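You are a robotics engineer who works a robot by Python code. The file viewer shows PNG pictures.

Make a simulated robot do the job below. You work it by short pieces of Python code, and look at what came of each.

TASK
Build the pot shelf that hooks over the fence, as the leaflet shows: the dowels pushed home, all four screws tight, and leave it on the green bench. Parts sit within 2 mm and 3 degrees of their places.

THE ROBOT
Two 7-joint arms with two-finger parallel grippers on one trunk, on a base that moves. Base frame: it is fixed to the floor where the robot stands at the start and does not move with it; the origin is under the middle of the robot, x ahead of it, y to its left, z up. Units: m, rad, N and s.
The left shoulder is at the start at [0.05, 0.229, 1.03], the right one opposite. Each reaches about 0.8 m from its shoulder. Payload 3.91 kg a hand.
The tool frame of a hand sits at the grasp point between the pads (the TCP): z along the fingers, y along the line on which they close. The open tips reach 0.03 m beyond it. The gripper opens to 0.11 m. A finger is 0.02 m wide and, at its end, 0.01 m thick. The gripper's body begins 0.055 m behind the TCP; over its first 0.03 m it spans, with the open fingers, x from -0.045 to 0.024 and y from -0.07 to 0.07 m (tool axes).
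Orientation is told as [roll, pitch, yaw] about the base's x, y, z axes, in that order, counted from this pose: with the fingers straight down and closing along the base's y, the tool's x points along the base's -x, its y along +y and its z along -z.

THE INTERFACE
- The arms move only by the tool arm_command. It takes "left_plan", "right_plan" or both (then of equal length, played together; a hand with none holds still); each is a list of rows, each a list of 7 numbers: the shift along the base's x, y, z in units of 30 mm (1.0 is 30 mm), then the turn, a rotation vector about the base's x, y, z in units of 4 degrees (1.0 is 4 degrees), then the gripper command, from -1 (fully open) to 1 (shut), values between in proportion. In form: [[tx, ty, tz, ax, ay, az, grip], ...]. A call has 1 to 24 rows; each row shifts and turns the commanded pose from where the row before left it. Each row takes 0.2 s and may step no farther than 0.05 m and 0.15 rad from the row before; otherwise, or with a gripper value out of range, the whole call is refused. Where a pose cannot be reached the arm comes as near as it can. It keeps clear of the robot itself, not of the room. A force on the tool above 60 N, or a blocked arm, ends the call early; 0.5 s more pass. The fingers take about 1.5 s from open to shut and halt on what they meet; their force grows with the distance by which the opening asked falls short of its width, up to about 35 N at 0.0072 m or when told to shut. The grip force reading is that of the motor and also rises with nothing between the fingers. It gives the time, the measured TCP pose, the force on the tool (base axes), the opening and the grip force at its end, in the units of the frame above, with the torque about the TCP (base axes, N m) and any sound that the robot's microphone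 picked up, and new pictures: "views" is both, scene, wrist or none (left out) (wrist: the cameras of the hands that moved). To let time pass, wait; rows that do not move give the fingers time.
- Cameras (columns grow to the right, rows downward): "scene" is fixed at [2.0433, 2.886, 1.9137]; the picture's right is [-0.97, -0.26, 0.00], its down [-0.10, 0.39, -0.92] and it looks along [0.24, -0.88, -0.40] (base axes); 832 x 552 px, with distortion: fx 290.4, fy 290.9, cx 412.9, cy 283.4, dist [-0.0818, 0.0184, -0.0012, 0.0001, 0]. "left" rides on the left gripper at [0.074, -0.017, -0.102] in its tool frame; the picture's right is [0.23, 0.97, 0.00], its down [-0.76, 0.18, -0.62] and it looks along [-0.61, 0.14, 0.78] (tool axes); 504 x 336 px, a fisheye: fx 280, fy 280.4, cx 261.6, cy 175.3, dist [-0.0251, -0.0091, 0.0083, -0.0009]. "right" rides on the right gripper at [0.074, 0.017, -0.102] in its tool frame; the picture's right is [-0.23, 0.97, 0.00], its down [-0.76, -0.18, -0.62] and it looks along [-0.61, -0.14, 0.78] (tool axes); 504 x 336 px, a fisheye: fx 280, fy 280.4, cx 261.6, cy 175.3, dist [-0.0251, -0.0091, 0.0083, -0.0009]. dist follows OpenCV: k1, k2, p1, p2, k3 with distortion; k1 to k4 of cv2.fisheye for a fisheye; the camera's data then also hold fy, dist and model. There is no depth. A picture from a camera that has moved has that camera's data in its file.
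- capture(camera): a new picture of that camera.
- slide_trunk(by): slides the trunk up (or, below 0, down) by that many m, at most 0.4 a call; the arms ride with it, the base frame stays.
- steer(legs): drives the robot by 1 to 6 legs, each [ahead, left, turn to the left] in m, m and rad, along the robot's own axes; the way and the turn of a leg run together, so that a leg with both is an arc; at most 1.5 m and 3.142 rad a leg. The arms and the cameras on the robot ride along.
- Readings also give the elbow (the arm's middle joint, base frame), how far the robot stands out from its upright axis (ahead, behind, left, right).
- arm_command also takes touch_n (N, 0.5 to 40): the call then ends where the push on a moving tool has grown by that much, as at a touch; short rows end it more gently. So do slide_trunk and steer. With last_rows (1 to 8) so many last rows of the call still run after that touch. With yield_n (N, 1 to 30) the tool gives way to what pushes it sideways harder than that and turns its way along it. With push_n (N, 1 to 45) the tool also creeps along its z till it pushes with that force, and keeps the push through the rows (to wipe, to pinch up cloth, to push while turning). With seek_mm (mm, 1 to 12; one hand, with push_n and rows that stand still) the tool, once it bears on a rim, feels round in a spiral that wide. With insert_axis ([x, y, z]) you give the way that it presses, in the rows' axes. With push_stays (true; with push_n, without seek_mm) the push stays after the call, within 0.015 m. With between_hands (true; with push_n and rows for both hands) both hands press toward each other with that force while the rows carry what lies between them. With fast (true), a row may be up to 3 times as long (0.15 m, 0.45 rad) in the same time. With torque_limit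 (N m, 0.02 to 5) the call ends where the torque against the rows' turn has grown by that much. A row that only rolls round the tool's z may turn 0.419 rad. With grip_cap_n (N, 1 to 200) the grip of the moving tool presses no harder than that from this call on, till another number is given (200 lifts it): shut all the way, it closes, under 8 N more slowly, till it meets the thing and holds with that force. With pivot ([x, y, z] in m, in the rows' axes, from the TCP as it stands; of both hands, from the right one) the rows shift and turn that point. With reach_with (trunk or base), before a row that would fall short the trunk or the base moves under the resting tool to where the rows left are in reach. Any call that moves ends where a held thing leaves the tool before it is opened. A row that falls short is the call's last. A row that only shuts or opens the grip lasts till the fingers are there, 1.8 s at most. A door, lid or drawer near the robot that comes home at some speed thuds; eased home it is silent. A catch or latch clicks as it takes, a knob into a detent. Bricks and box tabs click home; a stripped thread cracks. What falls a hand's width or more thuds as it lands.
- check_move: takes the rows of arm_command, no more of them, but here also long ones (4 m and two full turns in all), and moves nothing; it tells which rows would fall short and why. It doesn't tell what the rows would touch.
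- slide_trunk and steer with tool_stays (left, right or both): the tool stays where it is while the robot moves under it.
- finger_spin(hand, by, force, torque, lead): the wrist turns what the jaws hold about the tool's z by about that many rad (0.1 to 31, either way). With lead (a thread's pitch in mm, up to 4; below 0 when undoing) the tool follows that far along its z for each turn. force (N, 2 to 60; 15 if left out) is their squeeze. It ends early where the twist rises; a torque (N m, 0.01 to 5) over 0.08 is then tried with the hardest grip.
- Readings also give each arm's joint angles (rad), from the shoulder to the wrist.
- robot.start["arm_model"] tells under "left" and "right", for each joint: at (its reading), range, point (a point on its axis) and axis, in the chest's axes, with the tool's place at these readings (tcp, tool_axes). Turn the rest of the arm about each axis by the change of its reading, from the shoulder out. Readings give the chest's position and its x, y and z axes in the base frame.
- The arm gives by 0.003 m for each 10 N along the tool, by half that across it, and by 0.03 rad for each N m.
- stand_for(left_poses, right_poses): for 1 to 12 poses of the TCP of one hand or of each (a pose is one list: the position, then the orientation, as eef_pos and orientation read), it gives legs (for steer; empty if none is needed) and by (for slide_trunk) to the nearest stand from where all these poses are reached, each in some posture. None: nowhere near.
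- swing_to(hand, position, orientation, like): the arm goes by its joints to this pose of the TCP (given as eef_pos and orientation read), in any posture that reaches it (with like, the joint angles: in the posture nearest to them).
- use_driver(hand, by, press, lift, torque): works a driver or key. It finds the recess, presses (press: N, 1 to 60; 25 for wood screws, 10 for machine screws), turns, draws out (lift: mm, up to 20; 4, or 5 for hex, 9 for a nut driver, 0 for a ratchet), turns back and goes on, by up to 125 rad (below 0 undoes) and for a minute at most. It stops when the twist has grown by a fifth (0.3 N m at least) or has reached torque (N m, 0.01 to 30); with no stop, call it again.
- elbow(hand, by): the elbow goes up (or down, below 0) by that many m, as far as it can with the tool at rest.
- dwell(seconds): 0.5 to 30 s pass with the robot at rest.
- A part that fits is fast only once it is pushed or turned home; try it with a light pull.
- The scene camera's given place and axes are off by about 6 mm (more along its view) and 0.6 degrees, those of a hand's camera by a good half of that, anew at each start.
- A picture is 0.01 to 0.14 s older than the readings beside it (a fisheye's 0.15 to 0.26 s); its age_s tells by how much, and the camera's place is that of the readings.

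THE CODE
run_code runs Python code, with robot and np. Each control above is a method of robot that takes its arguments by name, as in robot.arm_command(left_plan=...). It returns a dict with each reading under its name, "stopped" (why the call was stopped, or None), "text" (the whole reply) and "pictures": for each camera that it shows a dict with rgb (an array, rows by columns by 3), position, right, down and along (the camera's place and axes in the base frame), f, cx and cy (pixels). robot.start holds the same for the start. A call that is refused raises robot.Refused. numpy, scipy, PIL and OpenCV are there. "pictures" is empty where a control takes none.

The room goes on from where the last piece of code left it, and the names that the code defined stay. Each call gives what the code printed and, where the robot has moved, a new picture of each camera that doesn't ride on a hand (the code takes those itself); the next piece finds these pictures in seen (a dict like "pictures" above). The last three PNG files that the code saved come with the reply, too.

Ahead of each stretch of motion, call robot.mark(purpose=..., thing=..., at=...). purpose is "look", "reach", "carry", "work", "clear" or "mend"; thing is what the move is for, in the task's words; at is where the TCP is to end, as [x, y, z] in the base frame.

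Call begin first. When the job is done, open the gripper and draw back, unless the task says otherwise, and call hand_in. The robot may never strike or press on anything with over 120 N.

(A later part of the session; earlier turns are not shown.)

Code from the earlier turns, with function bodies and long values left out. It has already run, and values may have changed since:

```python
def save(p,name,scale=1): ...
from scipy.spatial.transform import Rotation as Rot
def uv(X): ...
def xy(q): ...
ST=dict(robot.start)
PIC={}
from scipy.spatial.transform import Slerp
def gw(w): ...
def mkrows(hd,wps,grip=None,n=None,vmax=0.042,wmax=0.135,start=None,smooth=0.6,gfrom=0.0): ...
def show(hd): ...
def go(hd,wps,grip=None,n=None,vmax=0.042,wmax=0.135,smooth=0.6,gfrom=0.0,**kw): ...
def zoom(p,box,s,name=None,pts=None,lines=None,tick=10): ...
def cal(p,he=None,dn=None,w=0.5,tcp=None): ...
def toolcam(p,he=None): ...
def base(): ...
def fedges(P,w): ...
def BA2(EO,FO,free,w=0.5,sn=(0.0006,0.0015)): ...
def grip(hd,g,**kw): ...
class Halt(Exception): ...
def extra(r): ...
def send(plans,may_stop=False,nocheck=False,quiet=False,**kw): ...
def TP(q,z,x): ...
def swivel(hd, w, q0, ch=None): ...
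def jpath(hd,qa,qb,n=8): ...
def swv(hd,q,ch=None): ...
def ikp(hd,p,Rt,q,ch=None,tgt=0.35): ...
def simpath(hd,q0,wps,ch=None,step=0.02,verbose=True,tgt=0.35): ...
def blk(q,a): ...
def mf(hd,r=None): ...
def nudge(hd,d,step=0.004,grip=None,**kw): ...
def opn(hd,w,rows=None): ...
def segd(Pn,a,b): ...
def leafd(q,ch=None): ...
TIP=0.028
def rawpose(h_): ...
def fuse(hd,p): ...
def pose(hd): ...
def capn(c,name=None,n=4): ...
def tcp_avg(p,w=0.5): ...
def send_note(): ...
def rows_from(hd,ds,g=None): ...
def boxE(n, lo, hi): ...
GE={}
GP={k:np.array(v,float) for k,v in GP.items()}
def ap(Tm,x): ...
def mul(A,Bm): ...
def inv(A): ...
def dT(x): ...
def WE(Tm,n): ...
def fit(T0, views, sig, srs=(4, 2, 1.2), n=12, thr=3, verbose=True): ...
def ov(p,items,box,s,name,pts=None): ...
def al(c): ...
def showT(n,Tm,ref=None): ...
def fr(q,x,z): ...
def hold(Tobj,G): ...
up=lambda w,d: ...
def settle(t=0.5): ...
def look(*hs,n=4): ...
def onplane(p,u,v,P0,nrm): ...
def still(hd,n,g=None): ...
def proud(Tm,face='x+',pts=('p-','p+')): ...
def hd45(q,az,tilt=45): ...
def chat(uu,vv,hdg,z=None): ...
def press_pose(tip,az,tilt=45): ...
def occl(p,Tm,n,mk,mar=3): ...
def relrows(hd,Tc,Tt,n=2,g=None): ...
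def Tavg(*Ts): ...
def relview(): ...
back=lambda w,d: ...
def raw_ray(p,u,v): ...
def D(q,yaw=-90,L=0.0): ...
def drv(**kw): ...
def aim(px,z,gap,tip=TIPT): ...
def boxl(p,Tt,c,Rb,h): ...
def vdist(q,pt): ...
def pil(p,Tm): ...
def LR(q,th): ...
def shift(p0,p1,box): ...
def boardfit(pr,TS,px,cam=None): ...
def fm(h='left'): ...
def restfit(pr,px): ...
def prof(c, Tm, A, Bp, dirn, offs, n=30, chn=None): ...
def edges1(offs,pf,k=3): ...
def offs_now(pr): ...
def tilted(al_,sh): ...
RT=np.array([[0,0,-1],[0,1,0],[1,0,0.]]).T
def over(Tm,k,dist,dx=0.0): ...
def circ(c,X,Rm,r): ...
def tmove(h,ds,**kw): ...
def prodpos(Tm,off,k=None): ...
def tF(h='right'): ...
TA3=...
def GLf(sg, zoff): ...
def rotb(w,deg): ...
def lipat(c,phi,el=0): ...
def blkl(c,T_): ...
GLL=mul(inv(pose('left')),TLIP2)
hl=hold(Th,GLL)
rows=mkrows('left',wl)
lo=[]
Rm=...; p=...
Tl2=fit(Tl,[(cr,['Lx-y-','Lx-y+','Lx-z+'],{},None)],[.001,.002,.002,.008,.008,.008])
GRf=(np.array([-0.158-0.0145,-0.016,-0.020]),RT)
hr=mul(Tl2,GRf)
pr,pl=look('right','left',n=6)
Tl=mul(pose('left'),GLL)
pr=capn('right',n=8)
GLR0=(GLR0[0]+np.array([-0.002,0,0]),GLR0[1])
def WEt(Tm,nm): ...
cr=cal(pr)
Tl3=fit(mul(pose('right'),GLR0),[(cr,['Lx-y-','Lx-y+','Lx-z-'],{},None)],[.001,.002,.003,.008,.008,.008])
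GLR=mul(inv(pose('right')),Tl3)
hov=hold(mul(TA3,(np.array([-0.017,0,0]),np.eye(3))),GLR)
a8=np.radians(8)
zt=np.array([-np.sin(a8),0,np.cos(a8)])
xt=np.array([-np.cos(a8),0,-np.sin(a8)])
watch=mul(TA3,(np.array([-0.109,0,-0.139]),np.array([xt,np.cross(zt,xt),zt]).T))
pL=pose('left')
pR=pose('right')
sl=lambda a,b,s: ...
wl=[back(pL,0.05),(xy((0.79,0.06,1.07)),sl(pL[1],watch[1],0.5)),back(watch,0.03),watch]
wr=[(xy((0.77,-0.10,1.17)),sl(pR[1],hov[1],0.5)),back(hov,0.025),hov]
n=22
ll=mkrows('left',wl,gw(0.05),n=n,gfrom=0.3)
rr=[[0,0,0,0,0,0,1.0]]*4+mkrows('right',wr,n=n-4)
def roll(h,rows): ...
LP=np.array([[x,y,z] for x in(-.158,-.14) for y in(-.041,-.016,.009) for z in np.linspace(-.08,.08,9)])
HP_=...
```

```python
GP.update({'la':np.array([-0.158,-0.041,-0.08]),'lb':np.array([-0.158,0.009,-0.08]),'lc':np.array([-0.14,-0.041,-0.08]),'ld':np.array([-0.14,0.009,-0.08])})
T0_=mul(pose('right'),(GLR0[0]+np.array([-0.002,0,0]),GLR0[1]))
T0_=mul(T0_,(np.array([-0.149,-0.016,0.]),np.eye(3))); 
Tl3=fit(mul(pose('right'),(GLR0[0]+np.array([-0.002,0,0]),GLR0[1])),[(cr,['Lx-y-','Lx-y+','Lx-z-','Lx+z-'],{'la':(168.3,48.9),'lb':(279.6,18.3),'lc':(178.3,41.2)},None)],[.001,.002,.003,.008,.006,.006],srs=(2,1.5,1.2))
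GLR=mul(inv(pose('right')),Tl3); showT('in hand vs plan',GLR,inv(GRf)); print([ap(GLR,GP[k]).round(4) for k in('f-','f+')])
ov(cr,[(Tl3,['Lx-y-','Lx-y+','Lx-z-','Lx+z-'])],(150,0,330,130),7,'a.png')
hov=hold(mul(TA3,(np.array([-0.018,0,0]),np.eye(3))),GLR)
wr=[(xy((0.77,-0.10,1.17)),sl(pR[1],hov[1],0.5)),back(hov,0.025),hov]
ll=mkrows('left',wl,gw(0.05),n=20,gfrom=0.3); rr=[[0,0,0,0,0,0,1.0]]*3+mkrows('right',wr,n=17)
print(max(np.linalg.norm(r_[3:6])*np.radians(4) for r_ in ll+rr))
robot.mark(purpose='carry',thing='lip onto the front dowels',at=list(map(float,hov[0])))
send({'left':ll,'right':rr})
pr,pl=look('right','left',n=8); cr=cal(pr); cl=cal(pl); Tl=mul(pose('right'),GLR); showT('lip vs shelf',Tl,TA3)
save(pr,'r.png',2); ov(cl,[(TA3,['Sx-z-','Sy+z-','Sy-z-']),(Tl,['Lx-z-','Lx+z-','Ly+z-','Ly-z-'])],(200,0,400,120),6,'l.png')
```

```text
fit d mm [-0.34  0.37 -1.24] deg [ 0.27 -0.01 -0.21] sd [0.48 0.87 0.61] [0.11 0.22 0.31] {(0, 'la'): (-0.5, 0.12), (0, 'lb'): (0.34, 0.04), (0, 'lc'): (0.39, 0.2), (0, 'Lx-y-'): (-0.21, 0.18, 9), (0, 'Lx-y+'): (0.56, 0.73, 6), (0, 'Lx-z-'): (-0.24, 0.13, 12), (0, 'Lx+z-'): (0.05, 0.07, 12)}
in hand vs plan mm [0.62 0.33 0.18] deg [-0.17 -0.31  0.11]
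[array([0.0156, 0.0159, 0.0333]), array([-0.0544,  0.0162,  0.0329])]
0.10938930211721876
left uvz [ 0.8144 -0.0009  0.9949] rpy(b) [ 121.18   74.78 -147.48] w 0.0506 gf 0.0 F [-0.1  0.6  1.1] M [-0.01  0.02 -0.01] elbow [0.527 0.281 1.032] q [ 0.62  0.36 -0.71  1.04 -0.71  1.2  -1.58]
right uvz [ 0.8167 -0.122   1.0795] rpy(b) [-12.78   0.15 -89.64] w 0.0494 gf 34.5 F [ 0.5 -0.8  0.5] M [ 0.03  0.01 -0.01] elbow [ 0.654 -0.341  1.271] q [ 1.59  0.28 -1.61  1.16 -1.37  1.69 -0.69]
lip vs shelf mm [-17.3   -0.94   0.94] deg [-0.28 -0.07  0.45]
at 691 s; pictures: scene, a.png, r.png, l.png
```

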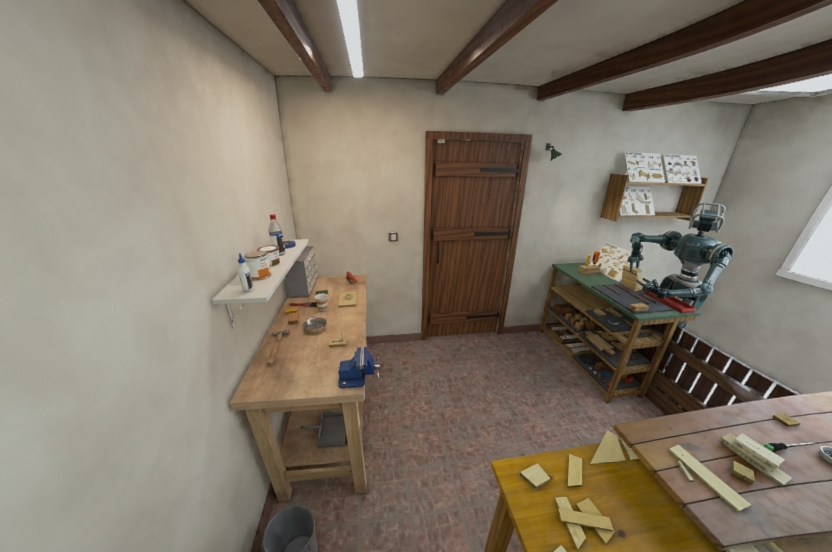

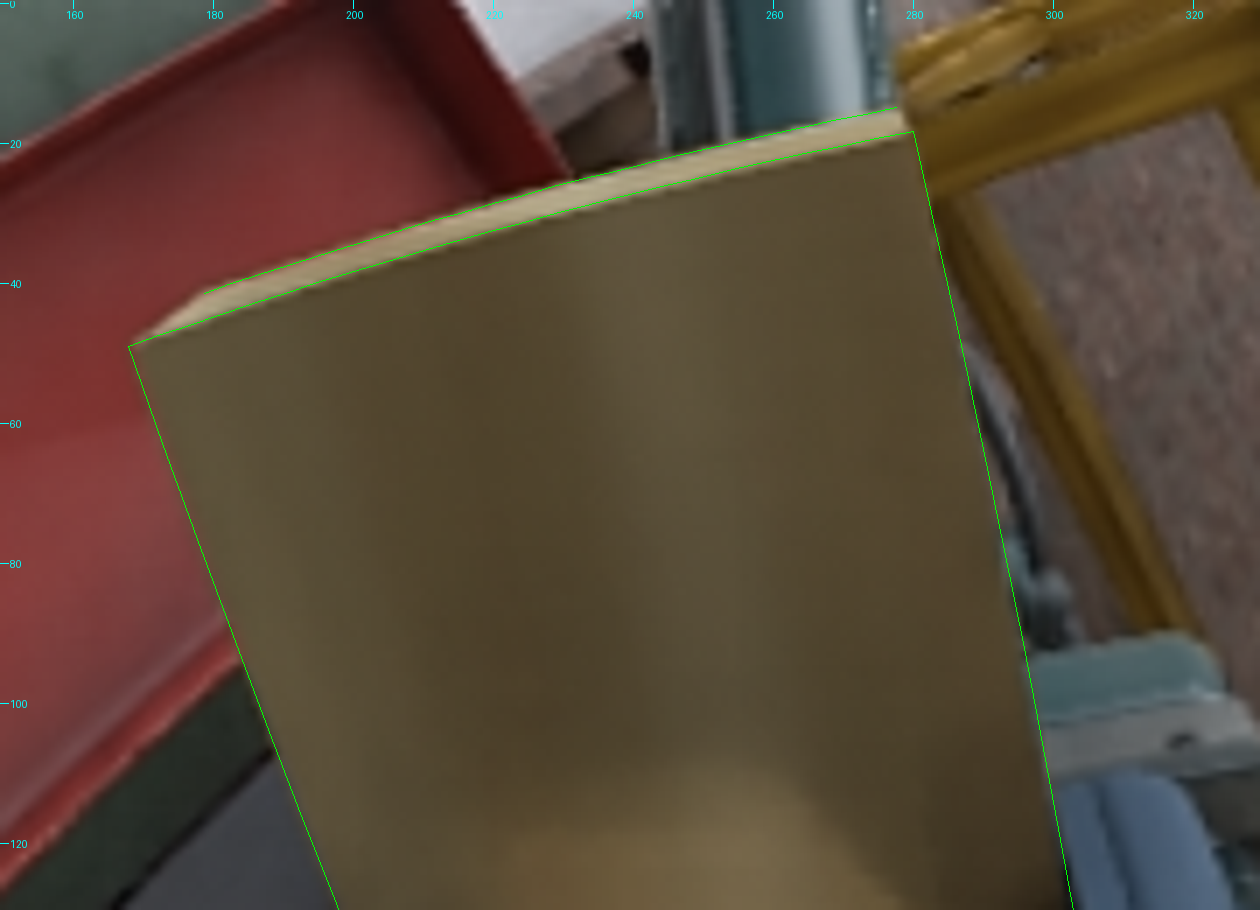

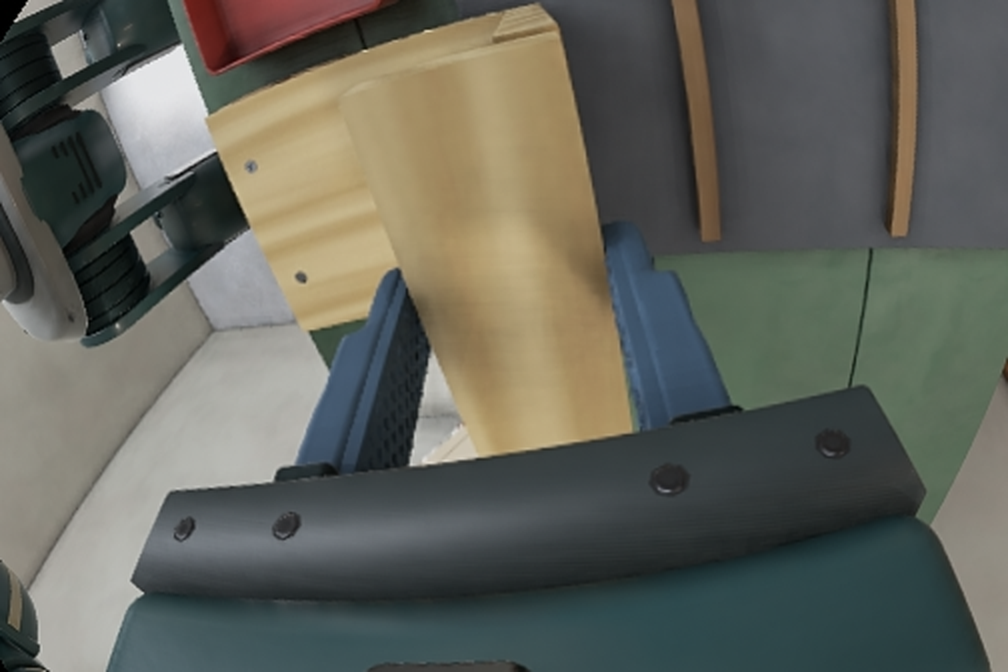

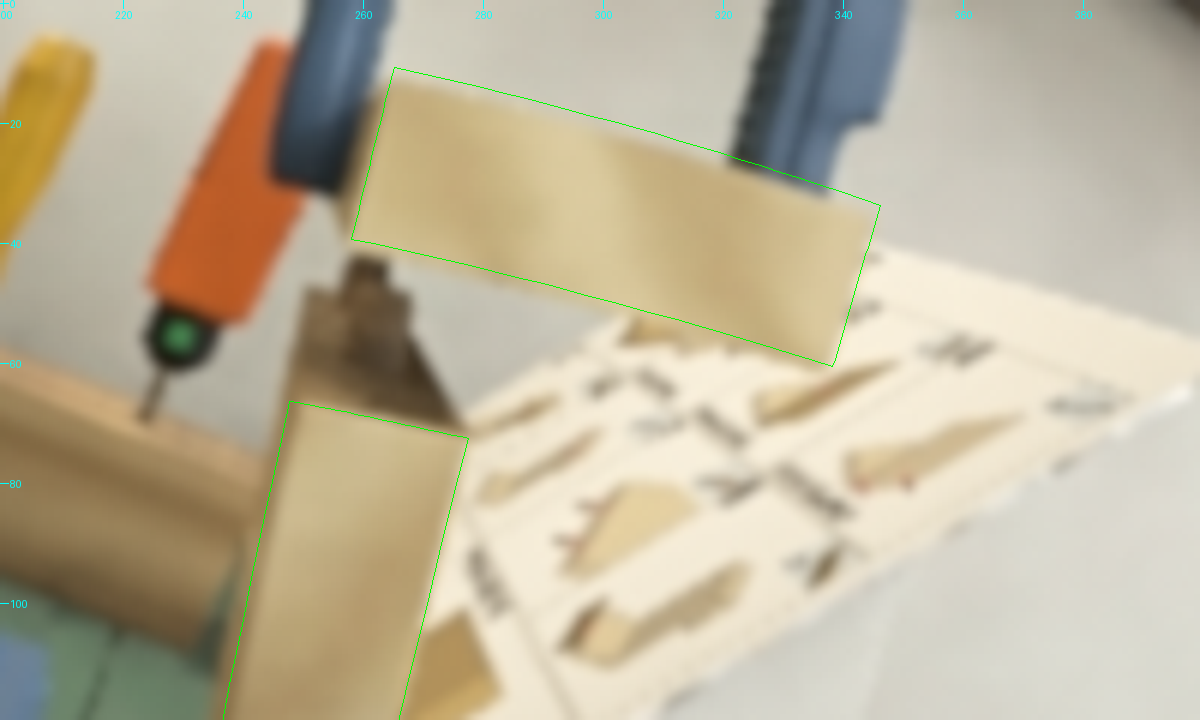

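```python
o3=np.arange(-0.005,0.005,0.0002)
def eoff(c,Tm,A,Bp,d,k=1,chn=None): return [(float(a),float(b)) for a,b in edges1(o3,prof(c,Tm,A,Bp,d,o3,chn=chn),k)]
def lipmeas(pr,pl):
    cr=cal(pr); cl=cal(pl); Tl=mul(pose('right'),GLR); yb=(0.5,0.5,-1)
    print('model: holes',[((ap(inv(TA3),ap(Tl,GP[k]))-GP[k])*1e3).round(2).tolist() for k in('f-','f+')])
    print('L lip -y edge',eoff(cl,Tl,(-.155,-.041,-.08),(-.143,-.041,-.08),(0,1,0),chn=yb),'+y near',eoff(cl,Tl,(-.152,.009,-.08),(-.142,.009,-.08),(0,1,0),2),'+y far',eoff(cl,Tl,(-.146,.009,.08),(-.141,.009,.08),(0,1,0),chn=yb))
    print('L lip top',eoff(cl,Tl,(-.158,-.02,-.08),(-.158,0,-.08),(1,0,0),chn=yb),'bottom',eoff(cl,Tl,(-.14,-.016,-.08),(-.14,-.006,-.08),(1,0,0),chn=yb))
    print('L shelf -y edge',eoff(cl,TA3,(-.135,-.009,-.08),(-.115,-.009,-.08),(0,1,0),chn=yb),'+y near',eoff(cl,TA3,(-.135,.009,-.08),(-.115,.009,-.08),(0,1,0),2),'+y far',eoff(cl,TA3,(-.138,.009,.08),(-.125,.009,.08),(0,1,0),chn=yb),'top',eoff(cl,TA3,(-.14,-.006,-.08),(-.14,.003,-.08),(1,0,0)))
    print('R lip end',eoff(cr,Tl,(-.158,-.006,-.08),(-.158,.006,-.08),(0,0,1),3),'+y',eoff(cr,Tl,(-.158,.009,-.07),(-.158,.009,-.04),(0,1,0)))
    print('R board side',eoff(cr,TA3,(.018,-.06,-.08),(.018,-.02,-.08),(0,0,1)),'bottom corner',eoff(cr,TA3,(.018,-.006,-.08),(.018,.006,-.08),(0,0,1)),'shelf +y',eoff(cr,TA3,(-.1,.009,-.08),(-.0,.009,-.08),(0,1,0)))
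    return cr,cl,Tl
cr,cl,Tl=lipmeas(pr,pl)
ov(cr,[(TA3,['Sx-z-','Sy+z-','Sy-z-','Bx+z-']),(Tl,['Lx-z-','Lx+z-'])],(220,0,300,45),16,'a.png'); zoom(pr,(220,0,300,45),16,'b.png',tick=5)
```

```text
model: holes [[-17.25, -2.21, 0.78], [-17.34, -1.87, 0.78]]
L lip -y edge [(0.13, 11.5)] +y near [(0.39, -50.0), (3.68, 8.7)] +y far [(-1.61, -11.7)]
L lip top [(1.13, 17.3)] bottom [(1.07, -18.2)]
L shelf -y edge [(-0.0, 9.2)] +y near [(-1.05, -29.9), (1.32, -6.1)] +y far [(-0.63, -5.9)] top [(-0.44, 64.7)]
R lip end [(-4.07, 24.1), (-3.18, -70.3), (-1.68, 92.5)] +y [(-0.06, -104.6)]
R board side [(-0.28, 59.8)] bottom corner [(-0.35, 59.7)] shelf +y [(-1.06, -45.5)]
at 691 s; pictures: a.png, b.png
```

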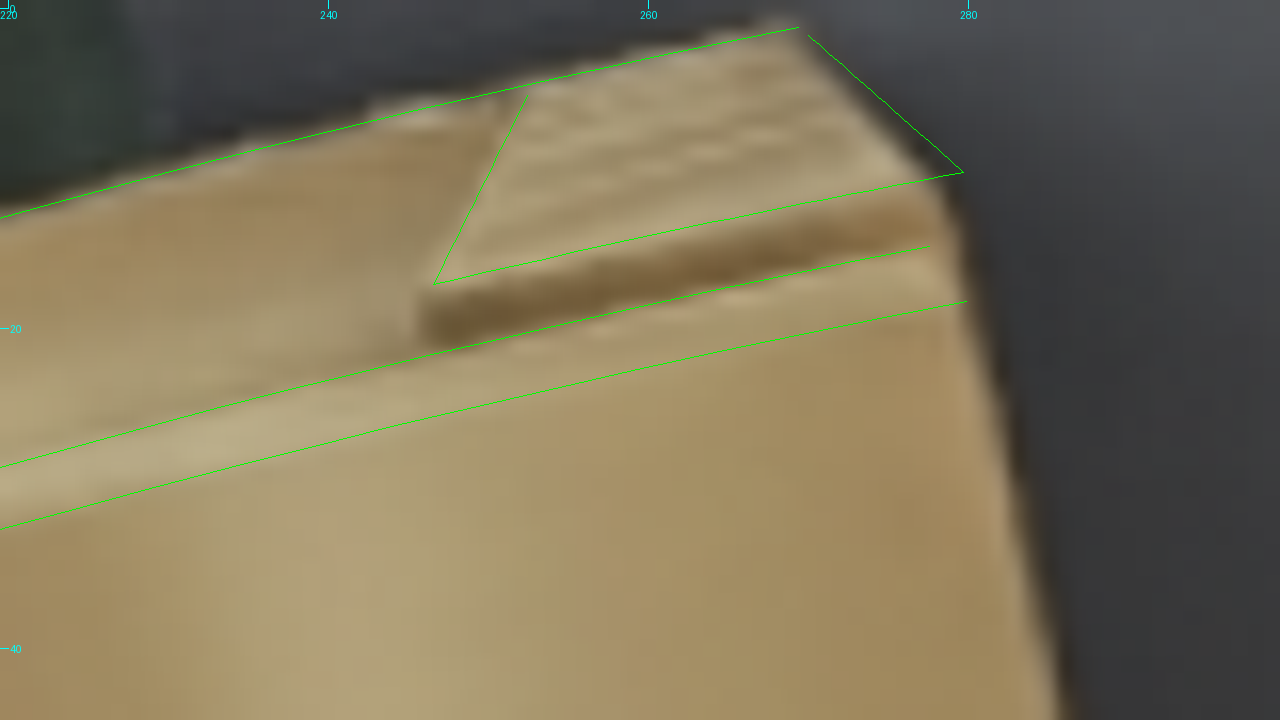

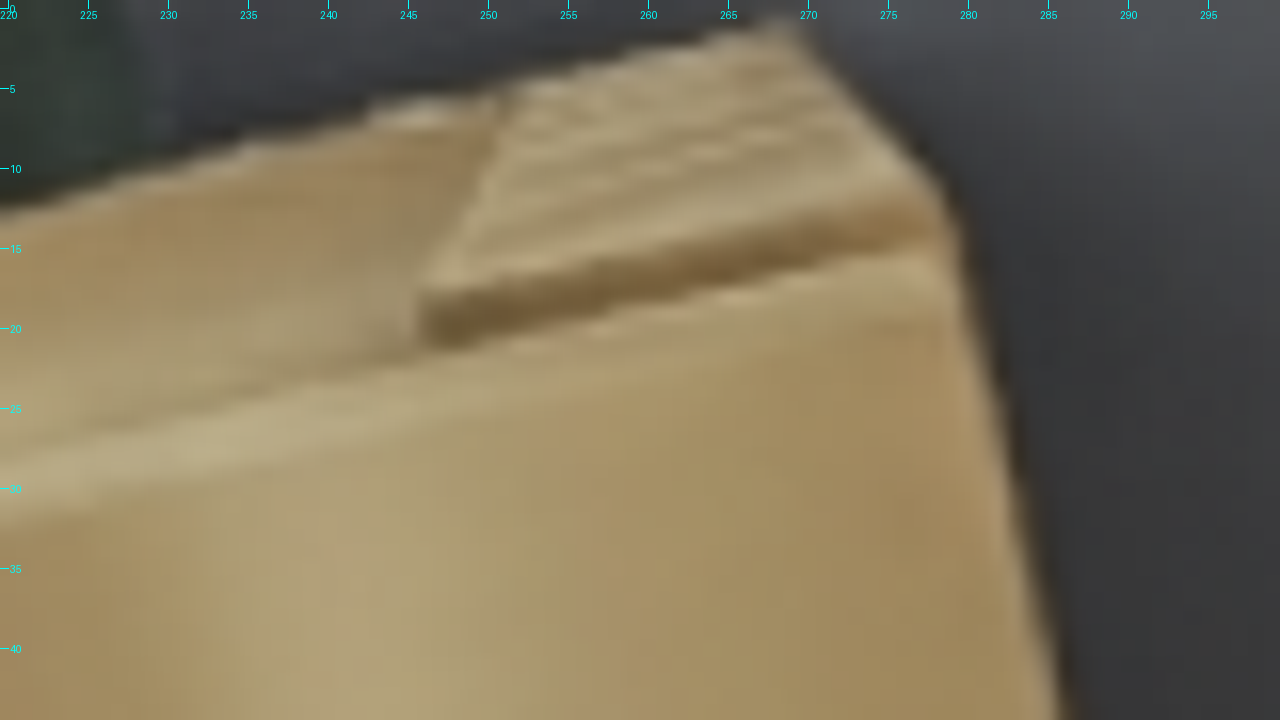

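```python
def lipmove(dxyz,rot=(0,0,0),n=2,**kw):
    pR=pose('right'); Tl=mul(pR,GLR); c=ap(Tl,np.array([-0.14,0,0.])); Rr=Rot.from_rotvec(TA3[1]@np.radians(rot)).as_matrix()
    tg=(c+Rr@(pR[0]-c)+TA3[1]@np.array(dxyz),Rr@pR[1])
    return send({'right':mkrows('right',[tg],n=n)},**kw)
lipmove((0.002,0.0014,-0.0005),(0.2,0,-0.3))
pr,pl=look('right','left',n=8); cr,cl,Tl=lipmeas(pr,pl)
zoom(pr,(220,0,300,45),12,'b.png',tick=5); zoom(pl,(235,5,345,85),9,'a.png',tick=5)
```

```text
right uvz [ 0.8189 -0.1211  1.0777] rpy(b) [-13.33  -0.2  -89.58] w 0.0494 gf 34.5 F [-0.3 -0.7  0.1] M [ 0.04 -0.02  0.  ] elbow [ 0.653 -0.336  1.272] q [ 1.58  0.27 -1.61  1.13 -1.37  1.7  -0.7 ]
model: holes [[-15.58, 0.37, 0.16], [-16.1, 0.62, 0.16]]
L lip -y edge [(-0.85, 11.7)] +y near [(-0.44, -62.2), (2.65, -5.7)] +y far [(-1.9, -13.9)]
L lip top [(1.63, 17.7)] bottom [(1.56, -18.7)]
L shelf -y edge [(0.03, 8.9)] +y near [(-1.02, -30.4), (1.46, -4.5)] +y far [(-0.68, -5.3)] top [(-0.4, 71.6)]
R lip end [(-3.07, 21.4), (-2.29, -83.4), (-1.61, 79.0)] +y [(-0.1, -101.3)]
R board side [(0.09, 59.9)] bottom corner [(0.03, 55.6)] shelf +y [(-0.1, -47.6)]
at 692 s; pictures: scene, b.png, a.png
```

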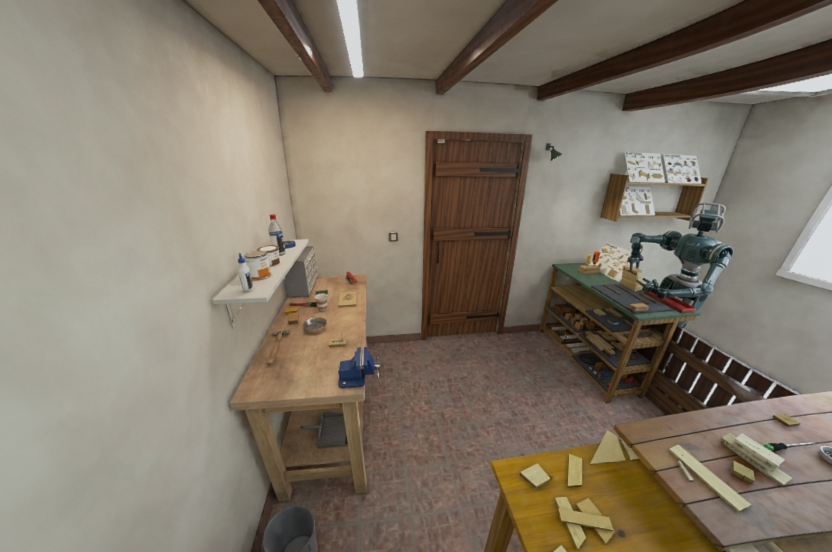

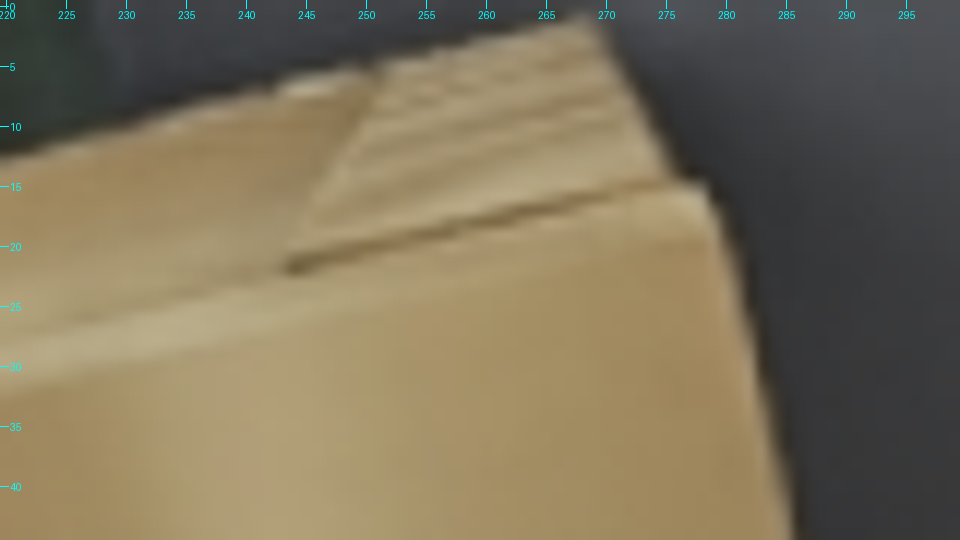

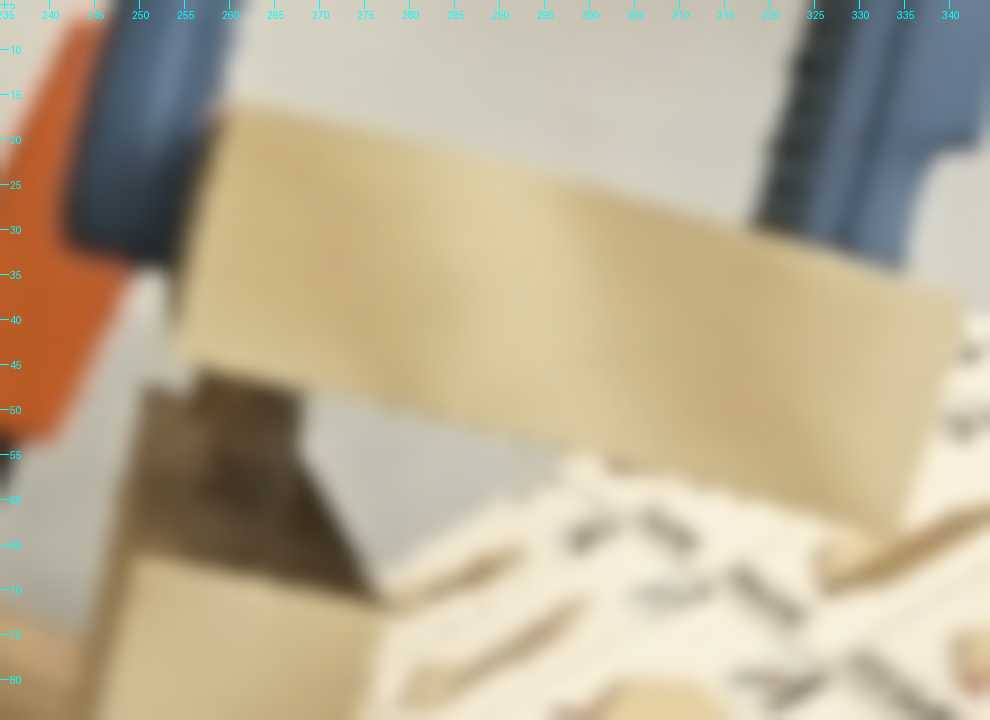

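```python
ax=TA3[1][:,0]
robot.mark(purpose='work',thing='lip onto the front dowels',at=list(map(float,pose('right')[0]+ax*0.008)))
rows=rows_from('right',[uv(ax*0.0012+TA3[1]@np.array([0,-0.0002,0.0002]))]+[uv(ax*0.0012)]*15)
r=send({'right':rows},touch_n=18,may_stop=True); print(tF(),ST['right_moment'])
pr,pl=look('right','left',n=6); cr,cl,Tl=lipmeas(pr,pl)
zoom(pr,(220,0,300,45),12,'b.png',tick=5); zoom(pl,(235,5,345,85),9,'a.png',tick=5)
```

```text
right uvz [ 0.8164 -0.121   1.0677] rpy(b) [-13.01  -0.18 -89.83] w 0.0494 gf 34.7 F [ 1.  -2.3 17.1] M [-0.05  0.05  0.04] elbow [ 0.655 -0.338  1.265] q [ 1.57  0.27 -1.61  1.14 -1.38  1.68 -0.69]
[ -2.3  -2.9 -16.9] [-0.07, 0.03, 0.04]
model: holes [[-5.34, 0.25, -0.04], [-5.75, 0.26, -0.05]]
L lip -y edge [(-0.38, 6.9)] +y near [(0.13, -47.0), (2.38, 7.0)] +y far [(-0.27, -16.6)]
L lip top [(-0.22, 18.0)] bottom [(1.14, -11.1)]
L shelf -y edge [(0.58, 10.0)] +y near [(-0.43, -29.1), (2.64, 4.3)] +y far [(-0.13, -8.7)] top [(0.1, 83.2)]
R lip end [(-4.88, 21.7), (-2.8, 18.6), (-1.87, -15.0)] +y [(-0.08, -105.4)]
R board side [(-0.14, 55.4)] bottom corner [(-0.12, 54.4)] shelf +y [(0.07, -54.7)]
at 696 s; pictures: scene, b.png, a.png
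```

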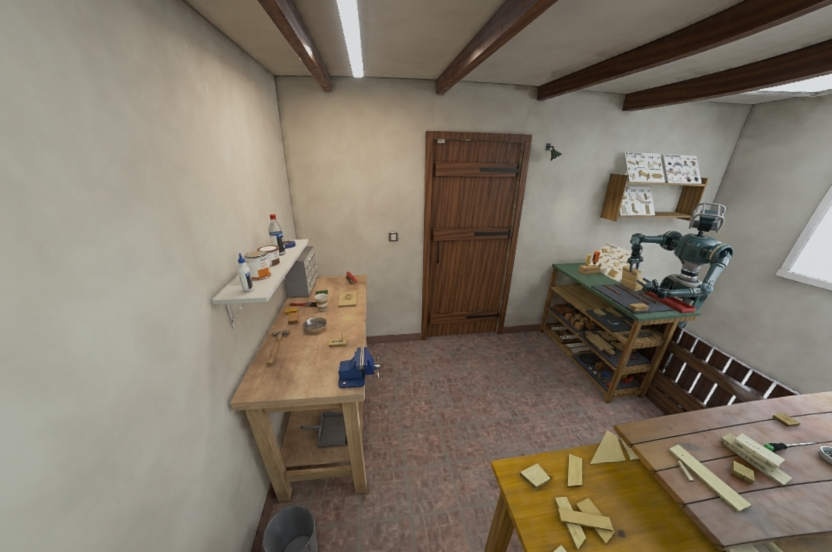

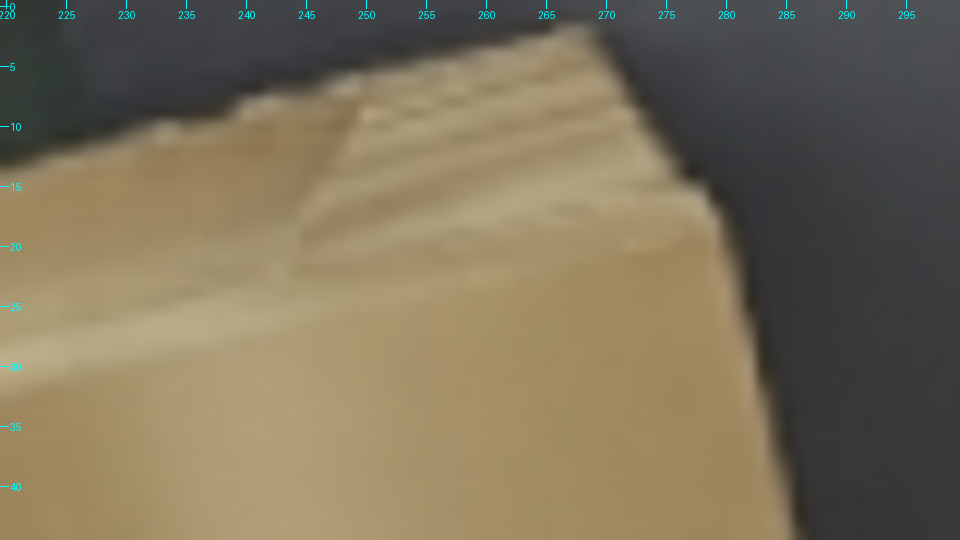

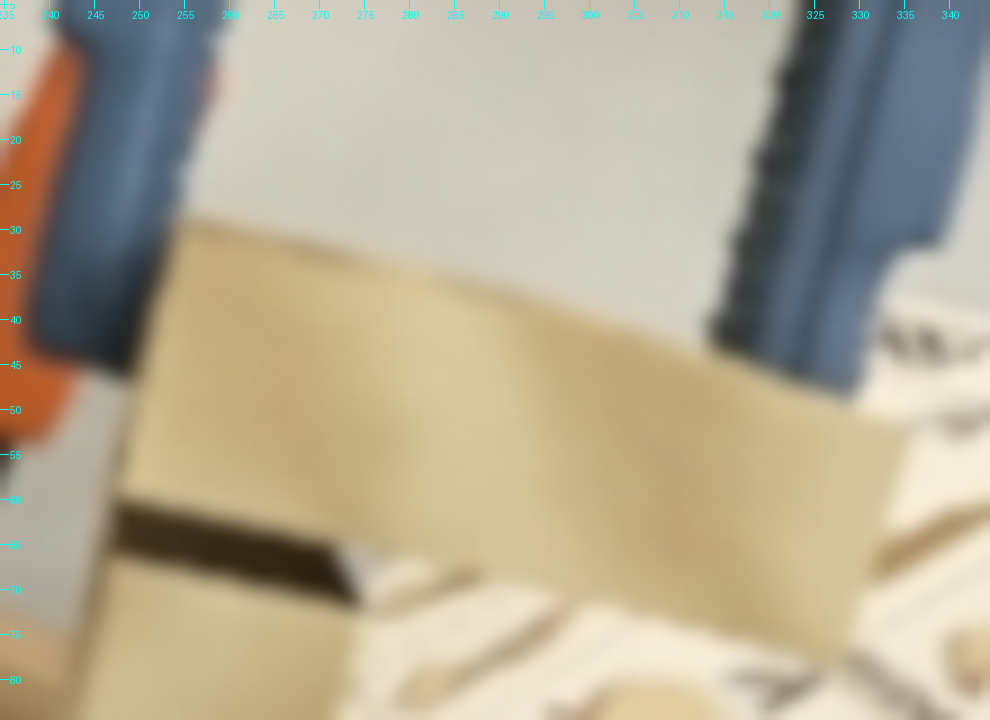

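```python
r=send({'right':still('right',9)},push_n=38,may_stop=True); print(tF(),ST['right_moment'])
pr,pl=look('right','left',n=6); cr,cl,Tl=lipmeas(pr,pl); print(tF())
ov(cr,[(Tl,['Lx-z-','Lx+z-','Lx-y-','Lx-y+'])],(150,0,330,130),6,'b.png'); zoom(pl,(235,15,345,95),9,'a.png',tick=5)
```

```text
right uvz [ 0.8131 -0.1202  1.0539] rpy(b) [-12.2    0.25 -89.88] w 0.0499 gf 35.2 F [ 5.8 -2.4 32.1] M [-0.   -0.13  0.03] elbow [ 0.651 -0.341  1.255] q [ 1.54  0.29 -1.62  1.18 -1.4   1.64 -0.68]
[ -2.2  -1.1 -32.6] [0.05, -0.12, 0.03]
model: holes [[11.18, 0.35, -0.99], [11.2, 0.41, -0.99]]
L lip -y edge [(-0.59, 4.9)] +y near [(-1.38, -25.1), (0.02, 16.9)] +y far [(-0.67, -14.7)]
L lip top [(0.87, -0.6)] bottom [(3.09, -0.6)]
L shelf -y edge [(-0.01, 9.8)] +y near [(-1.05, -31.3), (1.99, 2.8)] +y far [(-0.16, -14.3)] top [(0.41, 74.3)]
R lip end [(-4.02, -19.1), (-3.07, 24.3), (0.66, -16.2)] +y [(0.52, -107.9)]
R board side [(-0.29, 66.1)] bottom corner [(-0.34, 52.0)] shelf +y [(-0.45, -60.2)]
[ -2.   -2.8 -29.3]
at 699 s; pictures: scene, b.png, a.png
```

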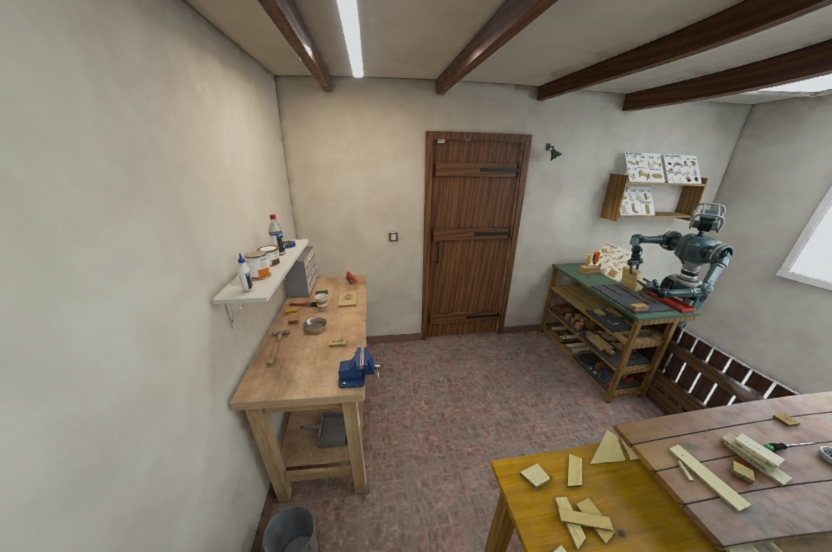

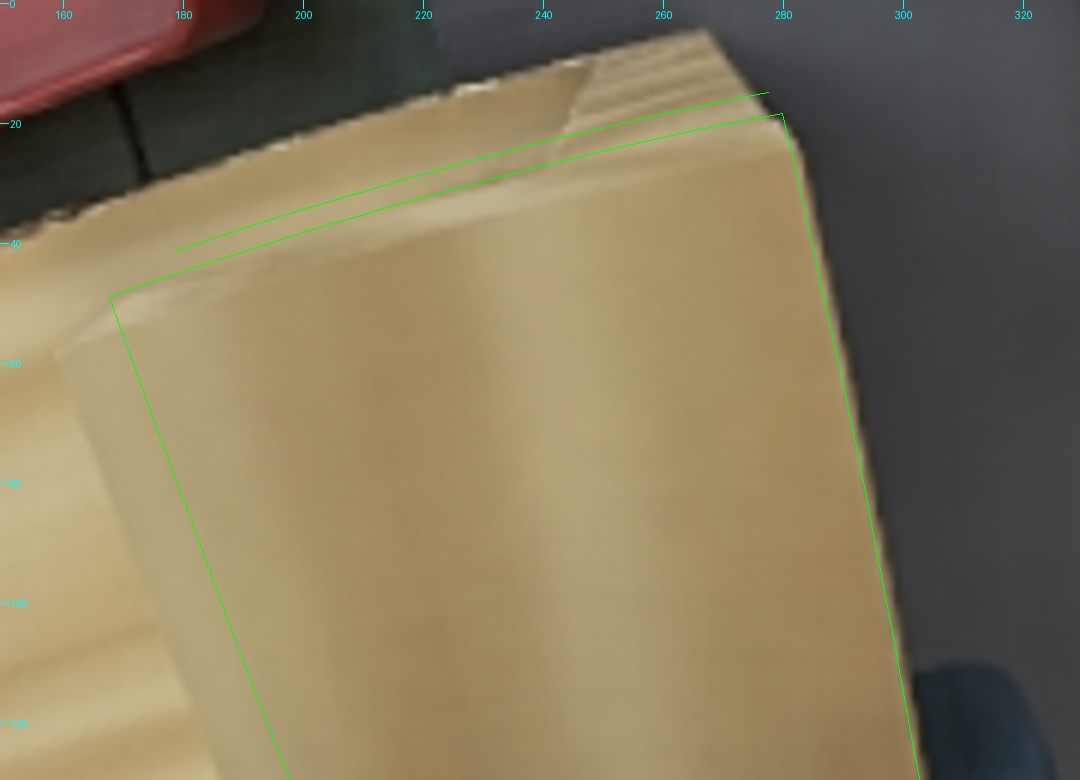

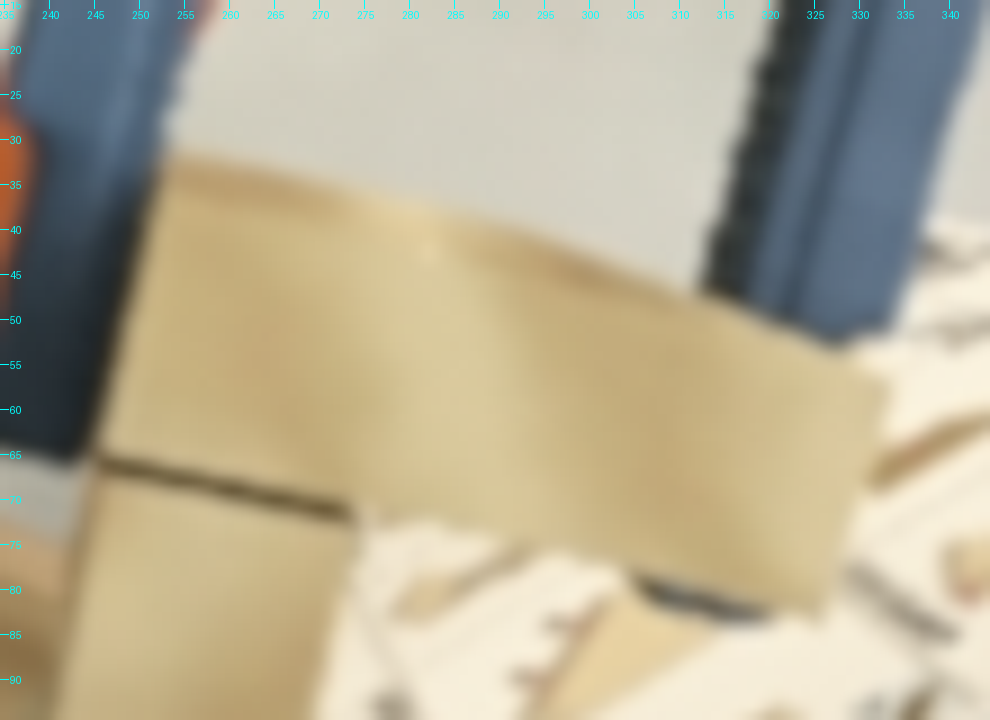

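```python
send({'right':rows_from('right',[uv(-ax*0.007),uv(-ax*0.008)])},quiet=True); print(tF())
opn('right',0.060)
def tipon(y,z,gap): 
    Rm=TA3[1]@RT; return (ap(TA3,np.array([-0.158-gap-TIP,y,z])),Rm)
pR=pose('right'); e=ap(inv(TA3),pR[0]); 
a=tipon(e[1],e[2],0.008); b=tipon(-0.001,0.0,0.006)
rows=mkrows('right',[a],n=3)+mkrows('right',[b],1.0,n=6,start=a)
send({'right':rows}); grip('right',1.0,quiet=True)
print(prodpos(TA3,(0,0,TIP)),tF())
r=send({'right':still('right',14)},push_n=45,may_stop=True); print(prodpos(TA3,(0,0,TIP)),tF())
r=tmove('right',[(0,0,0.002),(0,0,0.002),(0,0,0),(0,0,0)],may_stop=True,quiet=True); print(prodpos(TA3,(0,0,TIP)),tF())
pl=capn('left',n=8); zoom(pl,(235,15,345,95),9,'a.png',tick=5)
```

```text
[ 1.7 -0.9 -3.1]
right uvz [ 0.8346 -0.1399  1.0772] rpy(b) [-13.32   0.24 -89.74] w 0.0 gf 25.8 F [-0.1  1.   0.2] M [-0.04  0.01  0.03] elbow [ 0.654 -0.342  1.265] q [ 1.58  0.28 -1.6   1.06 -1.38  1.71 -0.78]
[-164.    -0.4   -0.7] [-0.6  0.1  0.3]
right uvz [ 0.8339 -0.1404  1.0738] rpy(b) [-12.24   0.31 -89.83] w 0.0 gf 26.0 F [11.4 -3.1 42.4] M [-0.29  0.1   0.13] elbow [ 0.653 -0.342  1.265] q [ 1.57  0.29 -1.6   1.08 -1.4   1.69 -0.77]
[-160.4    0.2   -0.2] [ -2.9   2.1 -43.9]
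[-160.3    0.1   -0.3] [ -4.6   2.8 -51.8]
at 706 s; pictures: scene, a.png
```

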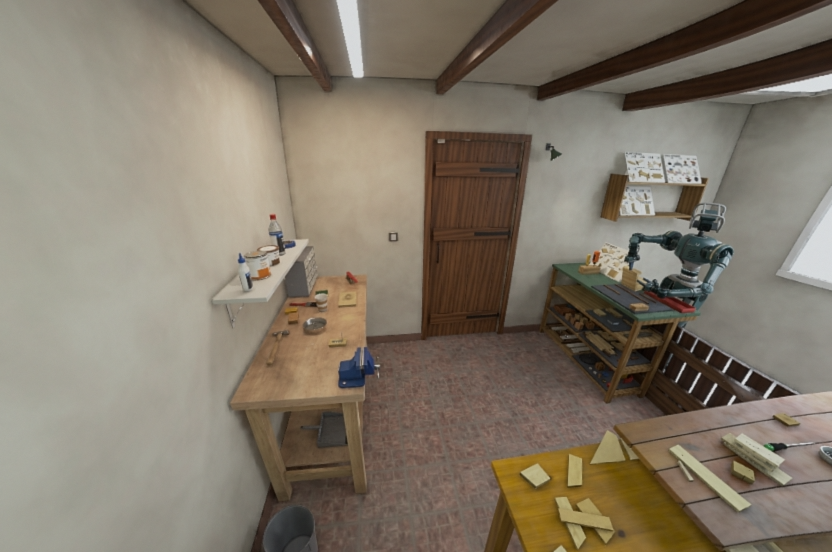

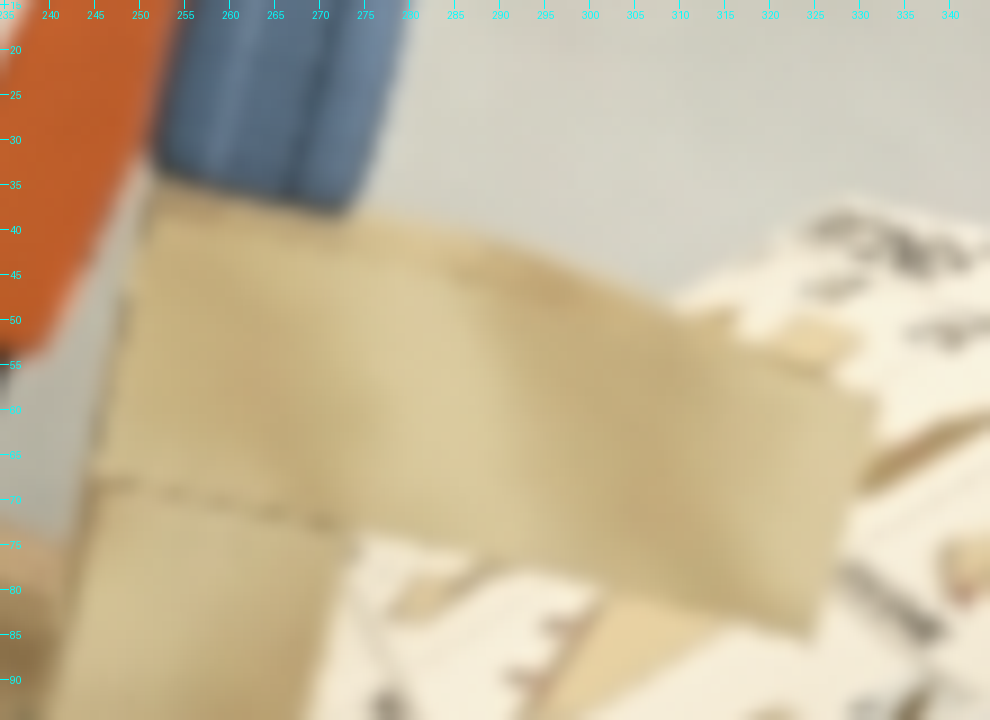

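```python
cl=cal(pl); yb=(0.5,0.5,-1)
print('far top edge',eoff(cl,TA3,(-.158,-.039,.08),(-.158,-.022,.08),(1,0,0),chn=yb))
print('near top edge',eoff(cl,TA3,(-.158,-.035,-.08),(-.158,-.0,-.08),(1,0,0),3))
print('near bottom edge',eoff(cl,TA3,(-.14,-.022,-.08),(-.14,-.011,-.08),(1,0,0),chn=yb),'seam',eoff(cl,TA3,(-.14,-.006,-.08),(-.14,.006,-.08),(1,0,0),2))
print('side top edge',eoff(cl,TA3,(-.158,-.041,-.04),(-.158,-.041,0.02),(1,0,0),chn=yb),eoff(cl,TA3,(-.158,-.041,.03),(-.158,-.041,0.075),(1,0,0),chn=yb))
ov(cl,[(TA3,al('L'))],(235,15,345,95),9,'a.png')
for k in list(PIC)[-9:]:
    if PIC[k]['cam']=='left': 
        c=cal(PIC[k]); print(k,'shelf far top',eoff(c,TA3,(-.14,.004,.08),(-.14,.008,.08),(1,0,0)),'near top',eoff(c,TA3,(-.14,-.006,-.08),(-.14,.003,-.08),(1,0,0)))
```

```text
far top edge [(0.81, 10.3)]
near top edge [(-2.56, -8.3), (-0.68, -6.9), (0.91, 3.8)]
near bottom edge [(0.88, -9.2)] seam [(0.28, -8.0), (1.63, 12.1)]
side top edge [(0.54, 10.6)] [(1.01, 11.9)]
L216 shelf far top [] near top []
L218 shelf far top [(-0.05, -25.5)] near top [(-0.44, 64.7)]
L220 shelf far top [(0.14, -27.6)] near top [(-0.4, 71.6)]
L222 shelf far top [(0.63, 3.4)] near top [(0.1, 83.2)]
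L224 shelf far top [(2.6, 2.9)] near top [(0.41, 74.3)]
at 706 s; pictures: a.png
```

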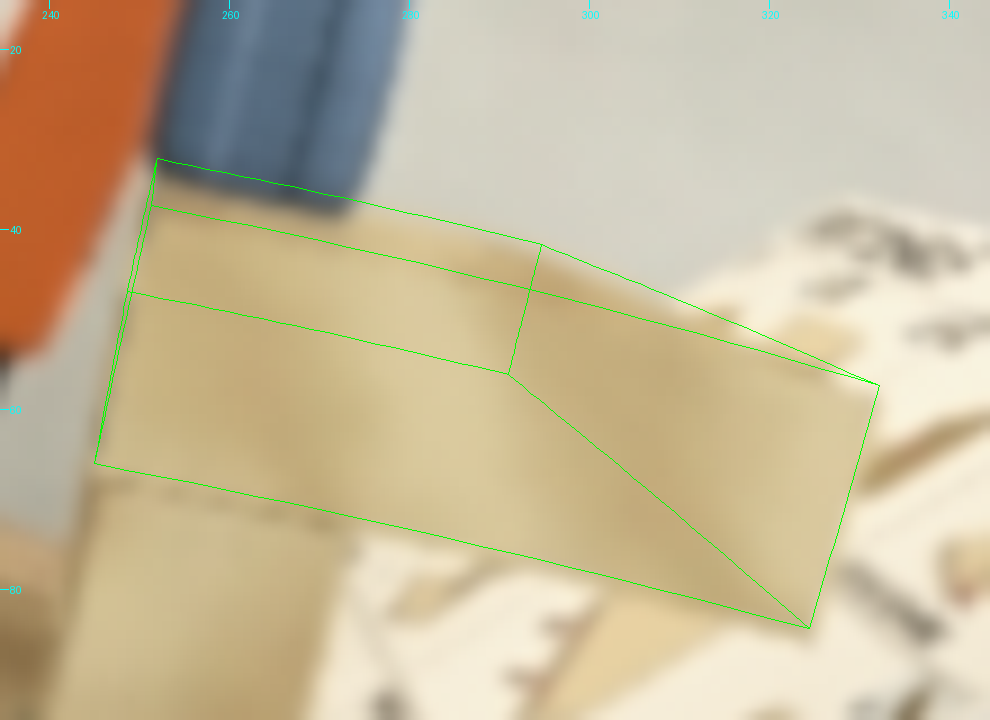

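```python
zp=TA3[1][:,2]
robot.mark(purpose='work',thing='lip, over its far dowel',at=list(map(float,tipon(0,0.042,0)[0])))
send({'right':rows_from('right',[uv(-ax*0.012),uv(-ax*0.016),uv(-ax*0.006),uv(zp*0.012),uv(zp*0.02),uv(zp*0.01+ax*0.002)])},quiet=True); print(prodpos(TA3,(0,0,TIP)),tF())
r=send({'right':still('right',13)},push_n=45,may_stop=True); print(prodpos(TA3,(0,0,TIP)),tF())
pl=capn('left',n=8); cl=cal(pl)
print('far top edge',eoff(cl,TA3,(-.158,-.039,.08),(-.158,-.022,.08),(1,0,0),chn=yb),'seam',eoff(cl,TA3,(-.14,-.006,-.08),(-.14,.006,-.08),(1,0,0),2))
zoom(pl,(235,15,345,95),9,'a.png',tick=5)
```

```text
[-164.1   -1.4   41.5] [0.7 0.1 0.6]
right uvz [ 0.8319 -0.1822  1.0753] rpy(b) [-12.45   0.27 -89.8 ] w 0.0 gf 25.8 F [ 9.5 -2.4 42.2] M [-0.21  0.25  0.06] elbow [ 0.647 -0.373  1.268] q [ 1.57  0.39 -1.6   1.14 -1.4   1.7  -0.81]
[-161.3   -2.4   41.6] [ -2.2   0.2 -43.3]
far top edge [(0.77, 10.2)] seam [(-0.02, -16.3), (1.3, 19.5)]
at 711 s; pictures: scene, a.png
```

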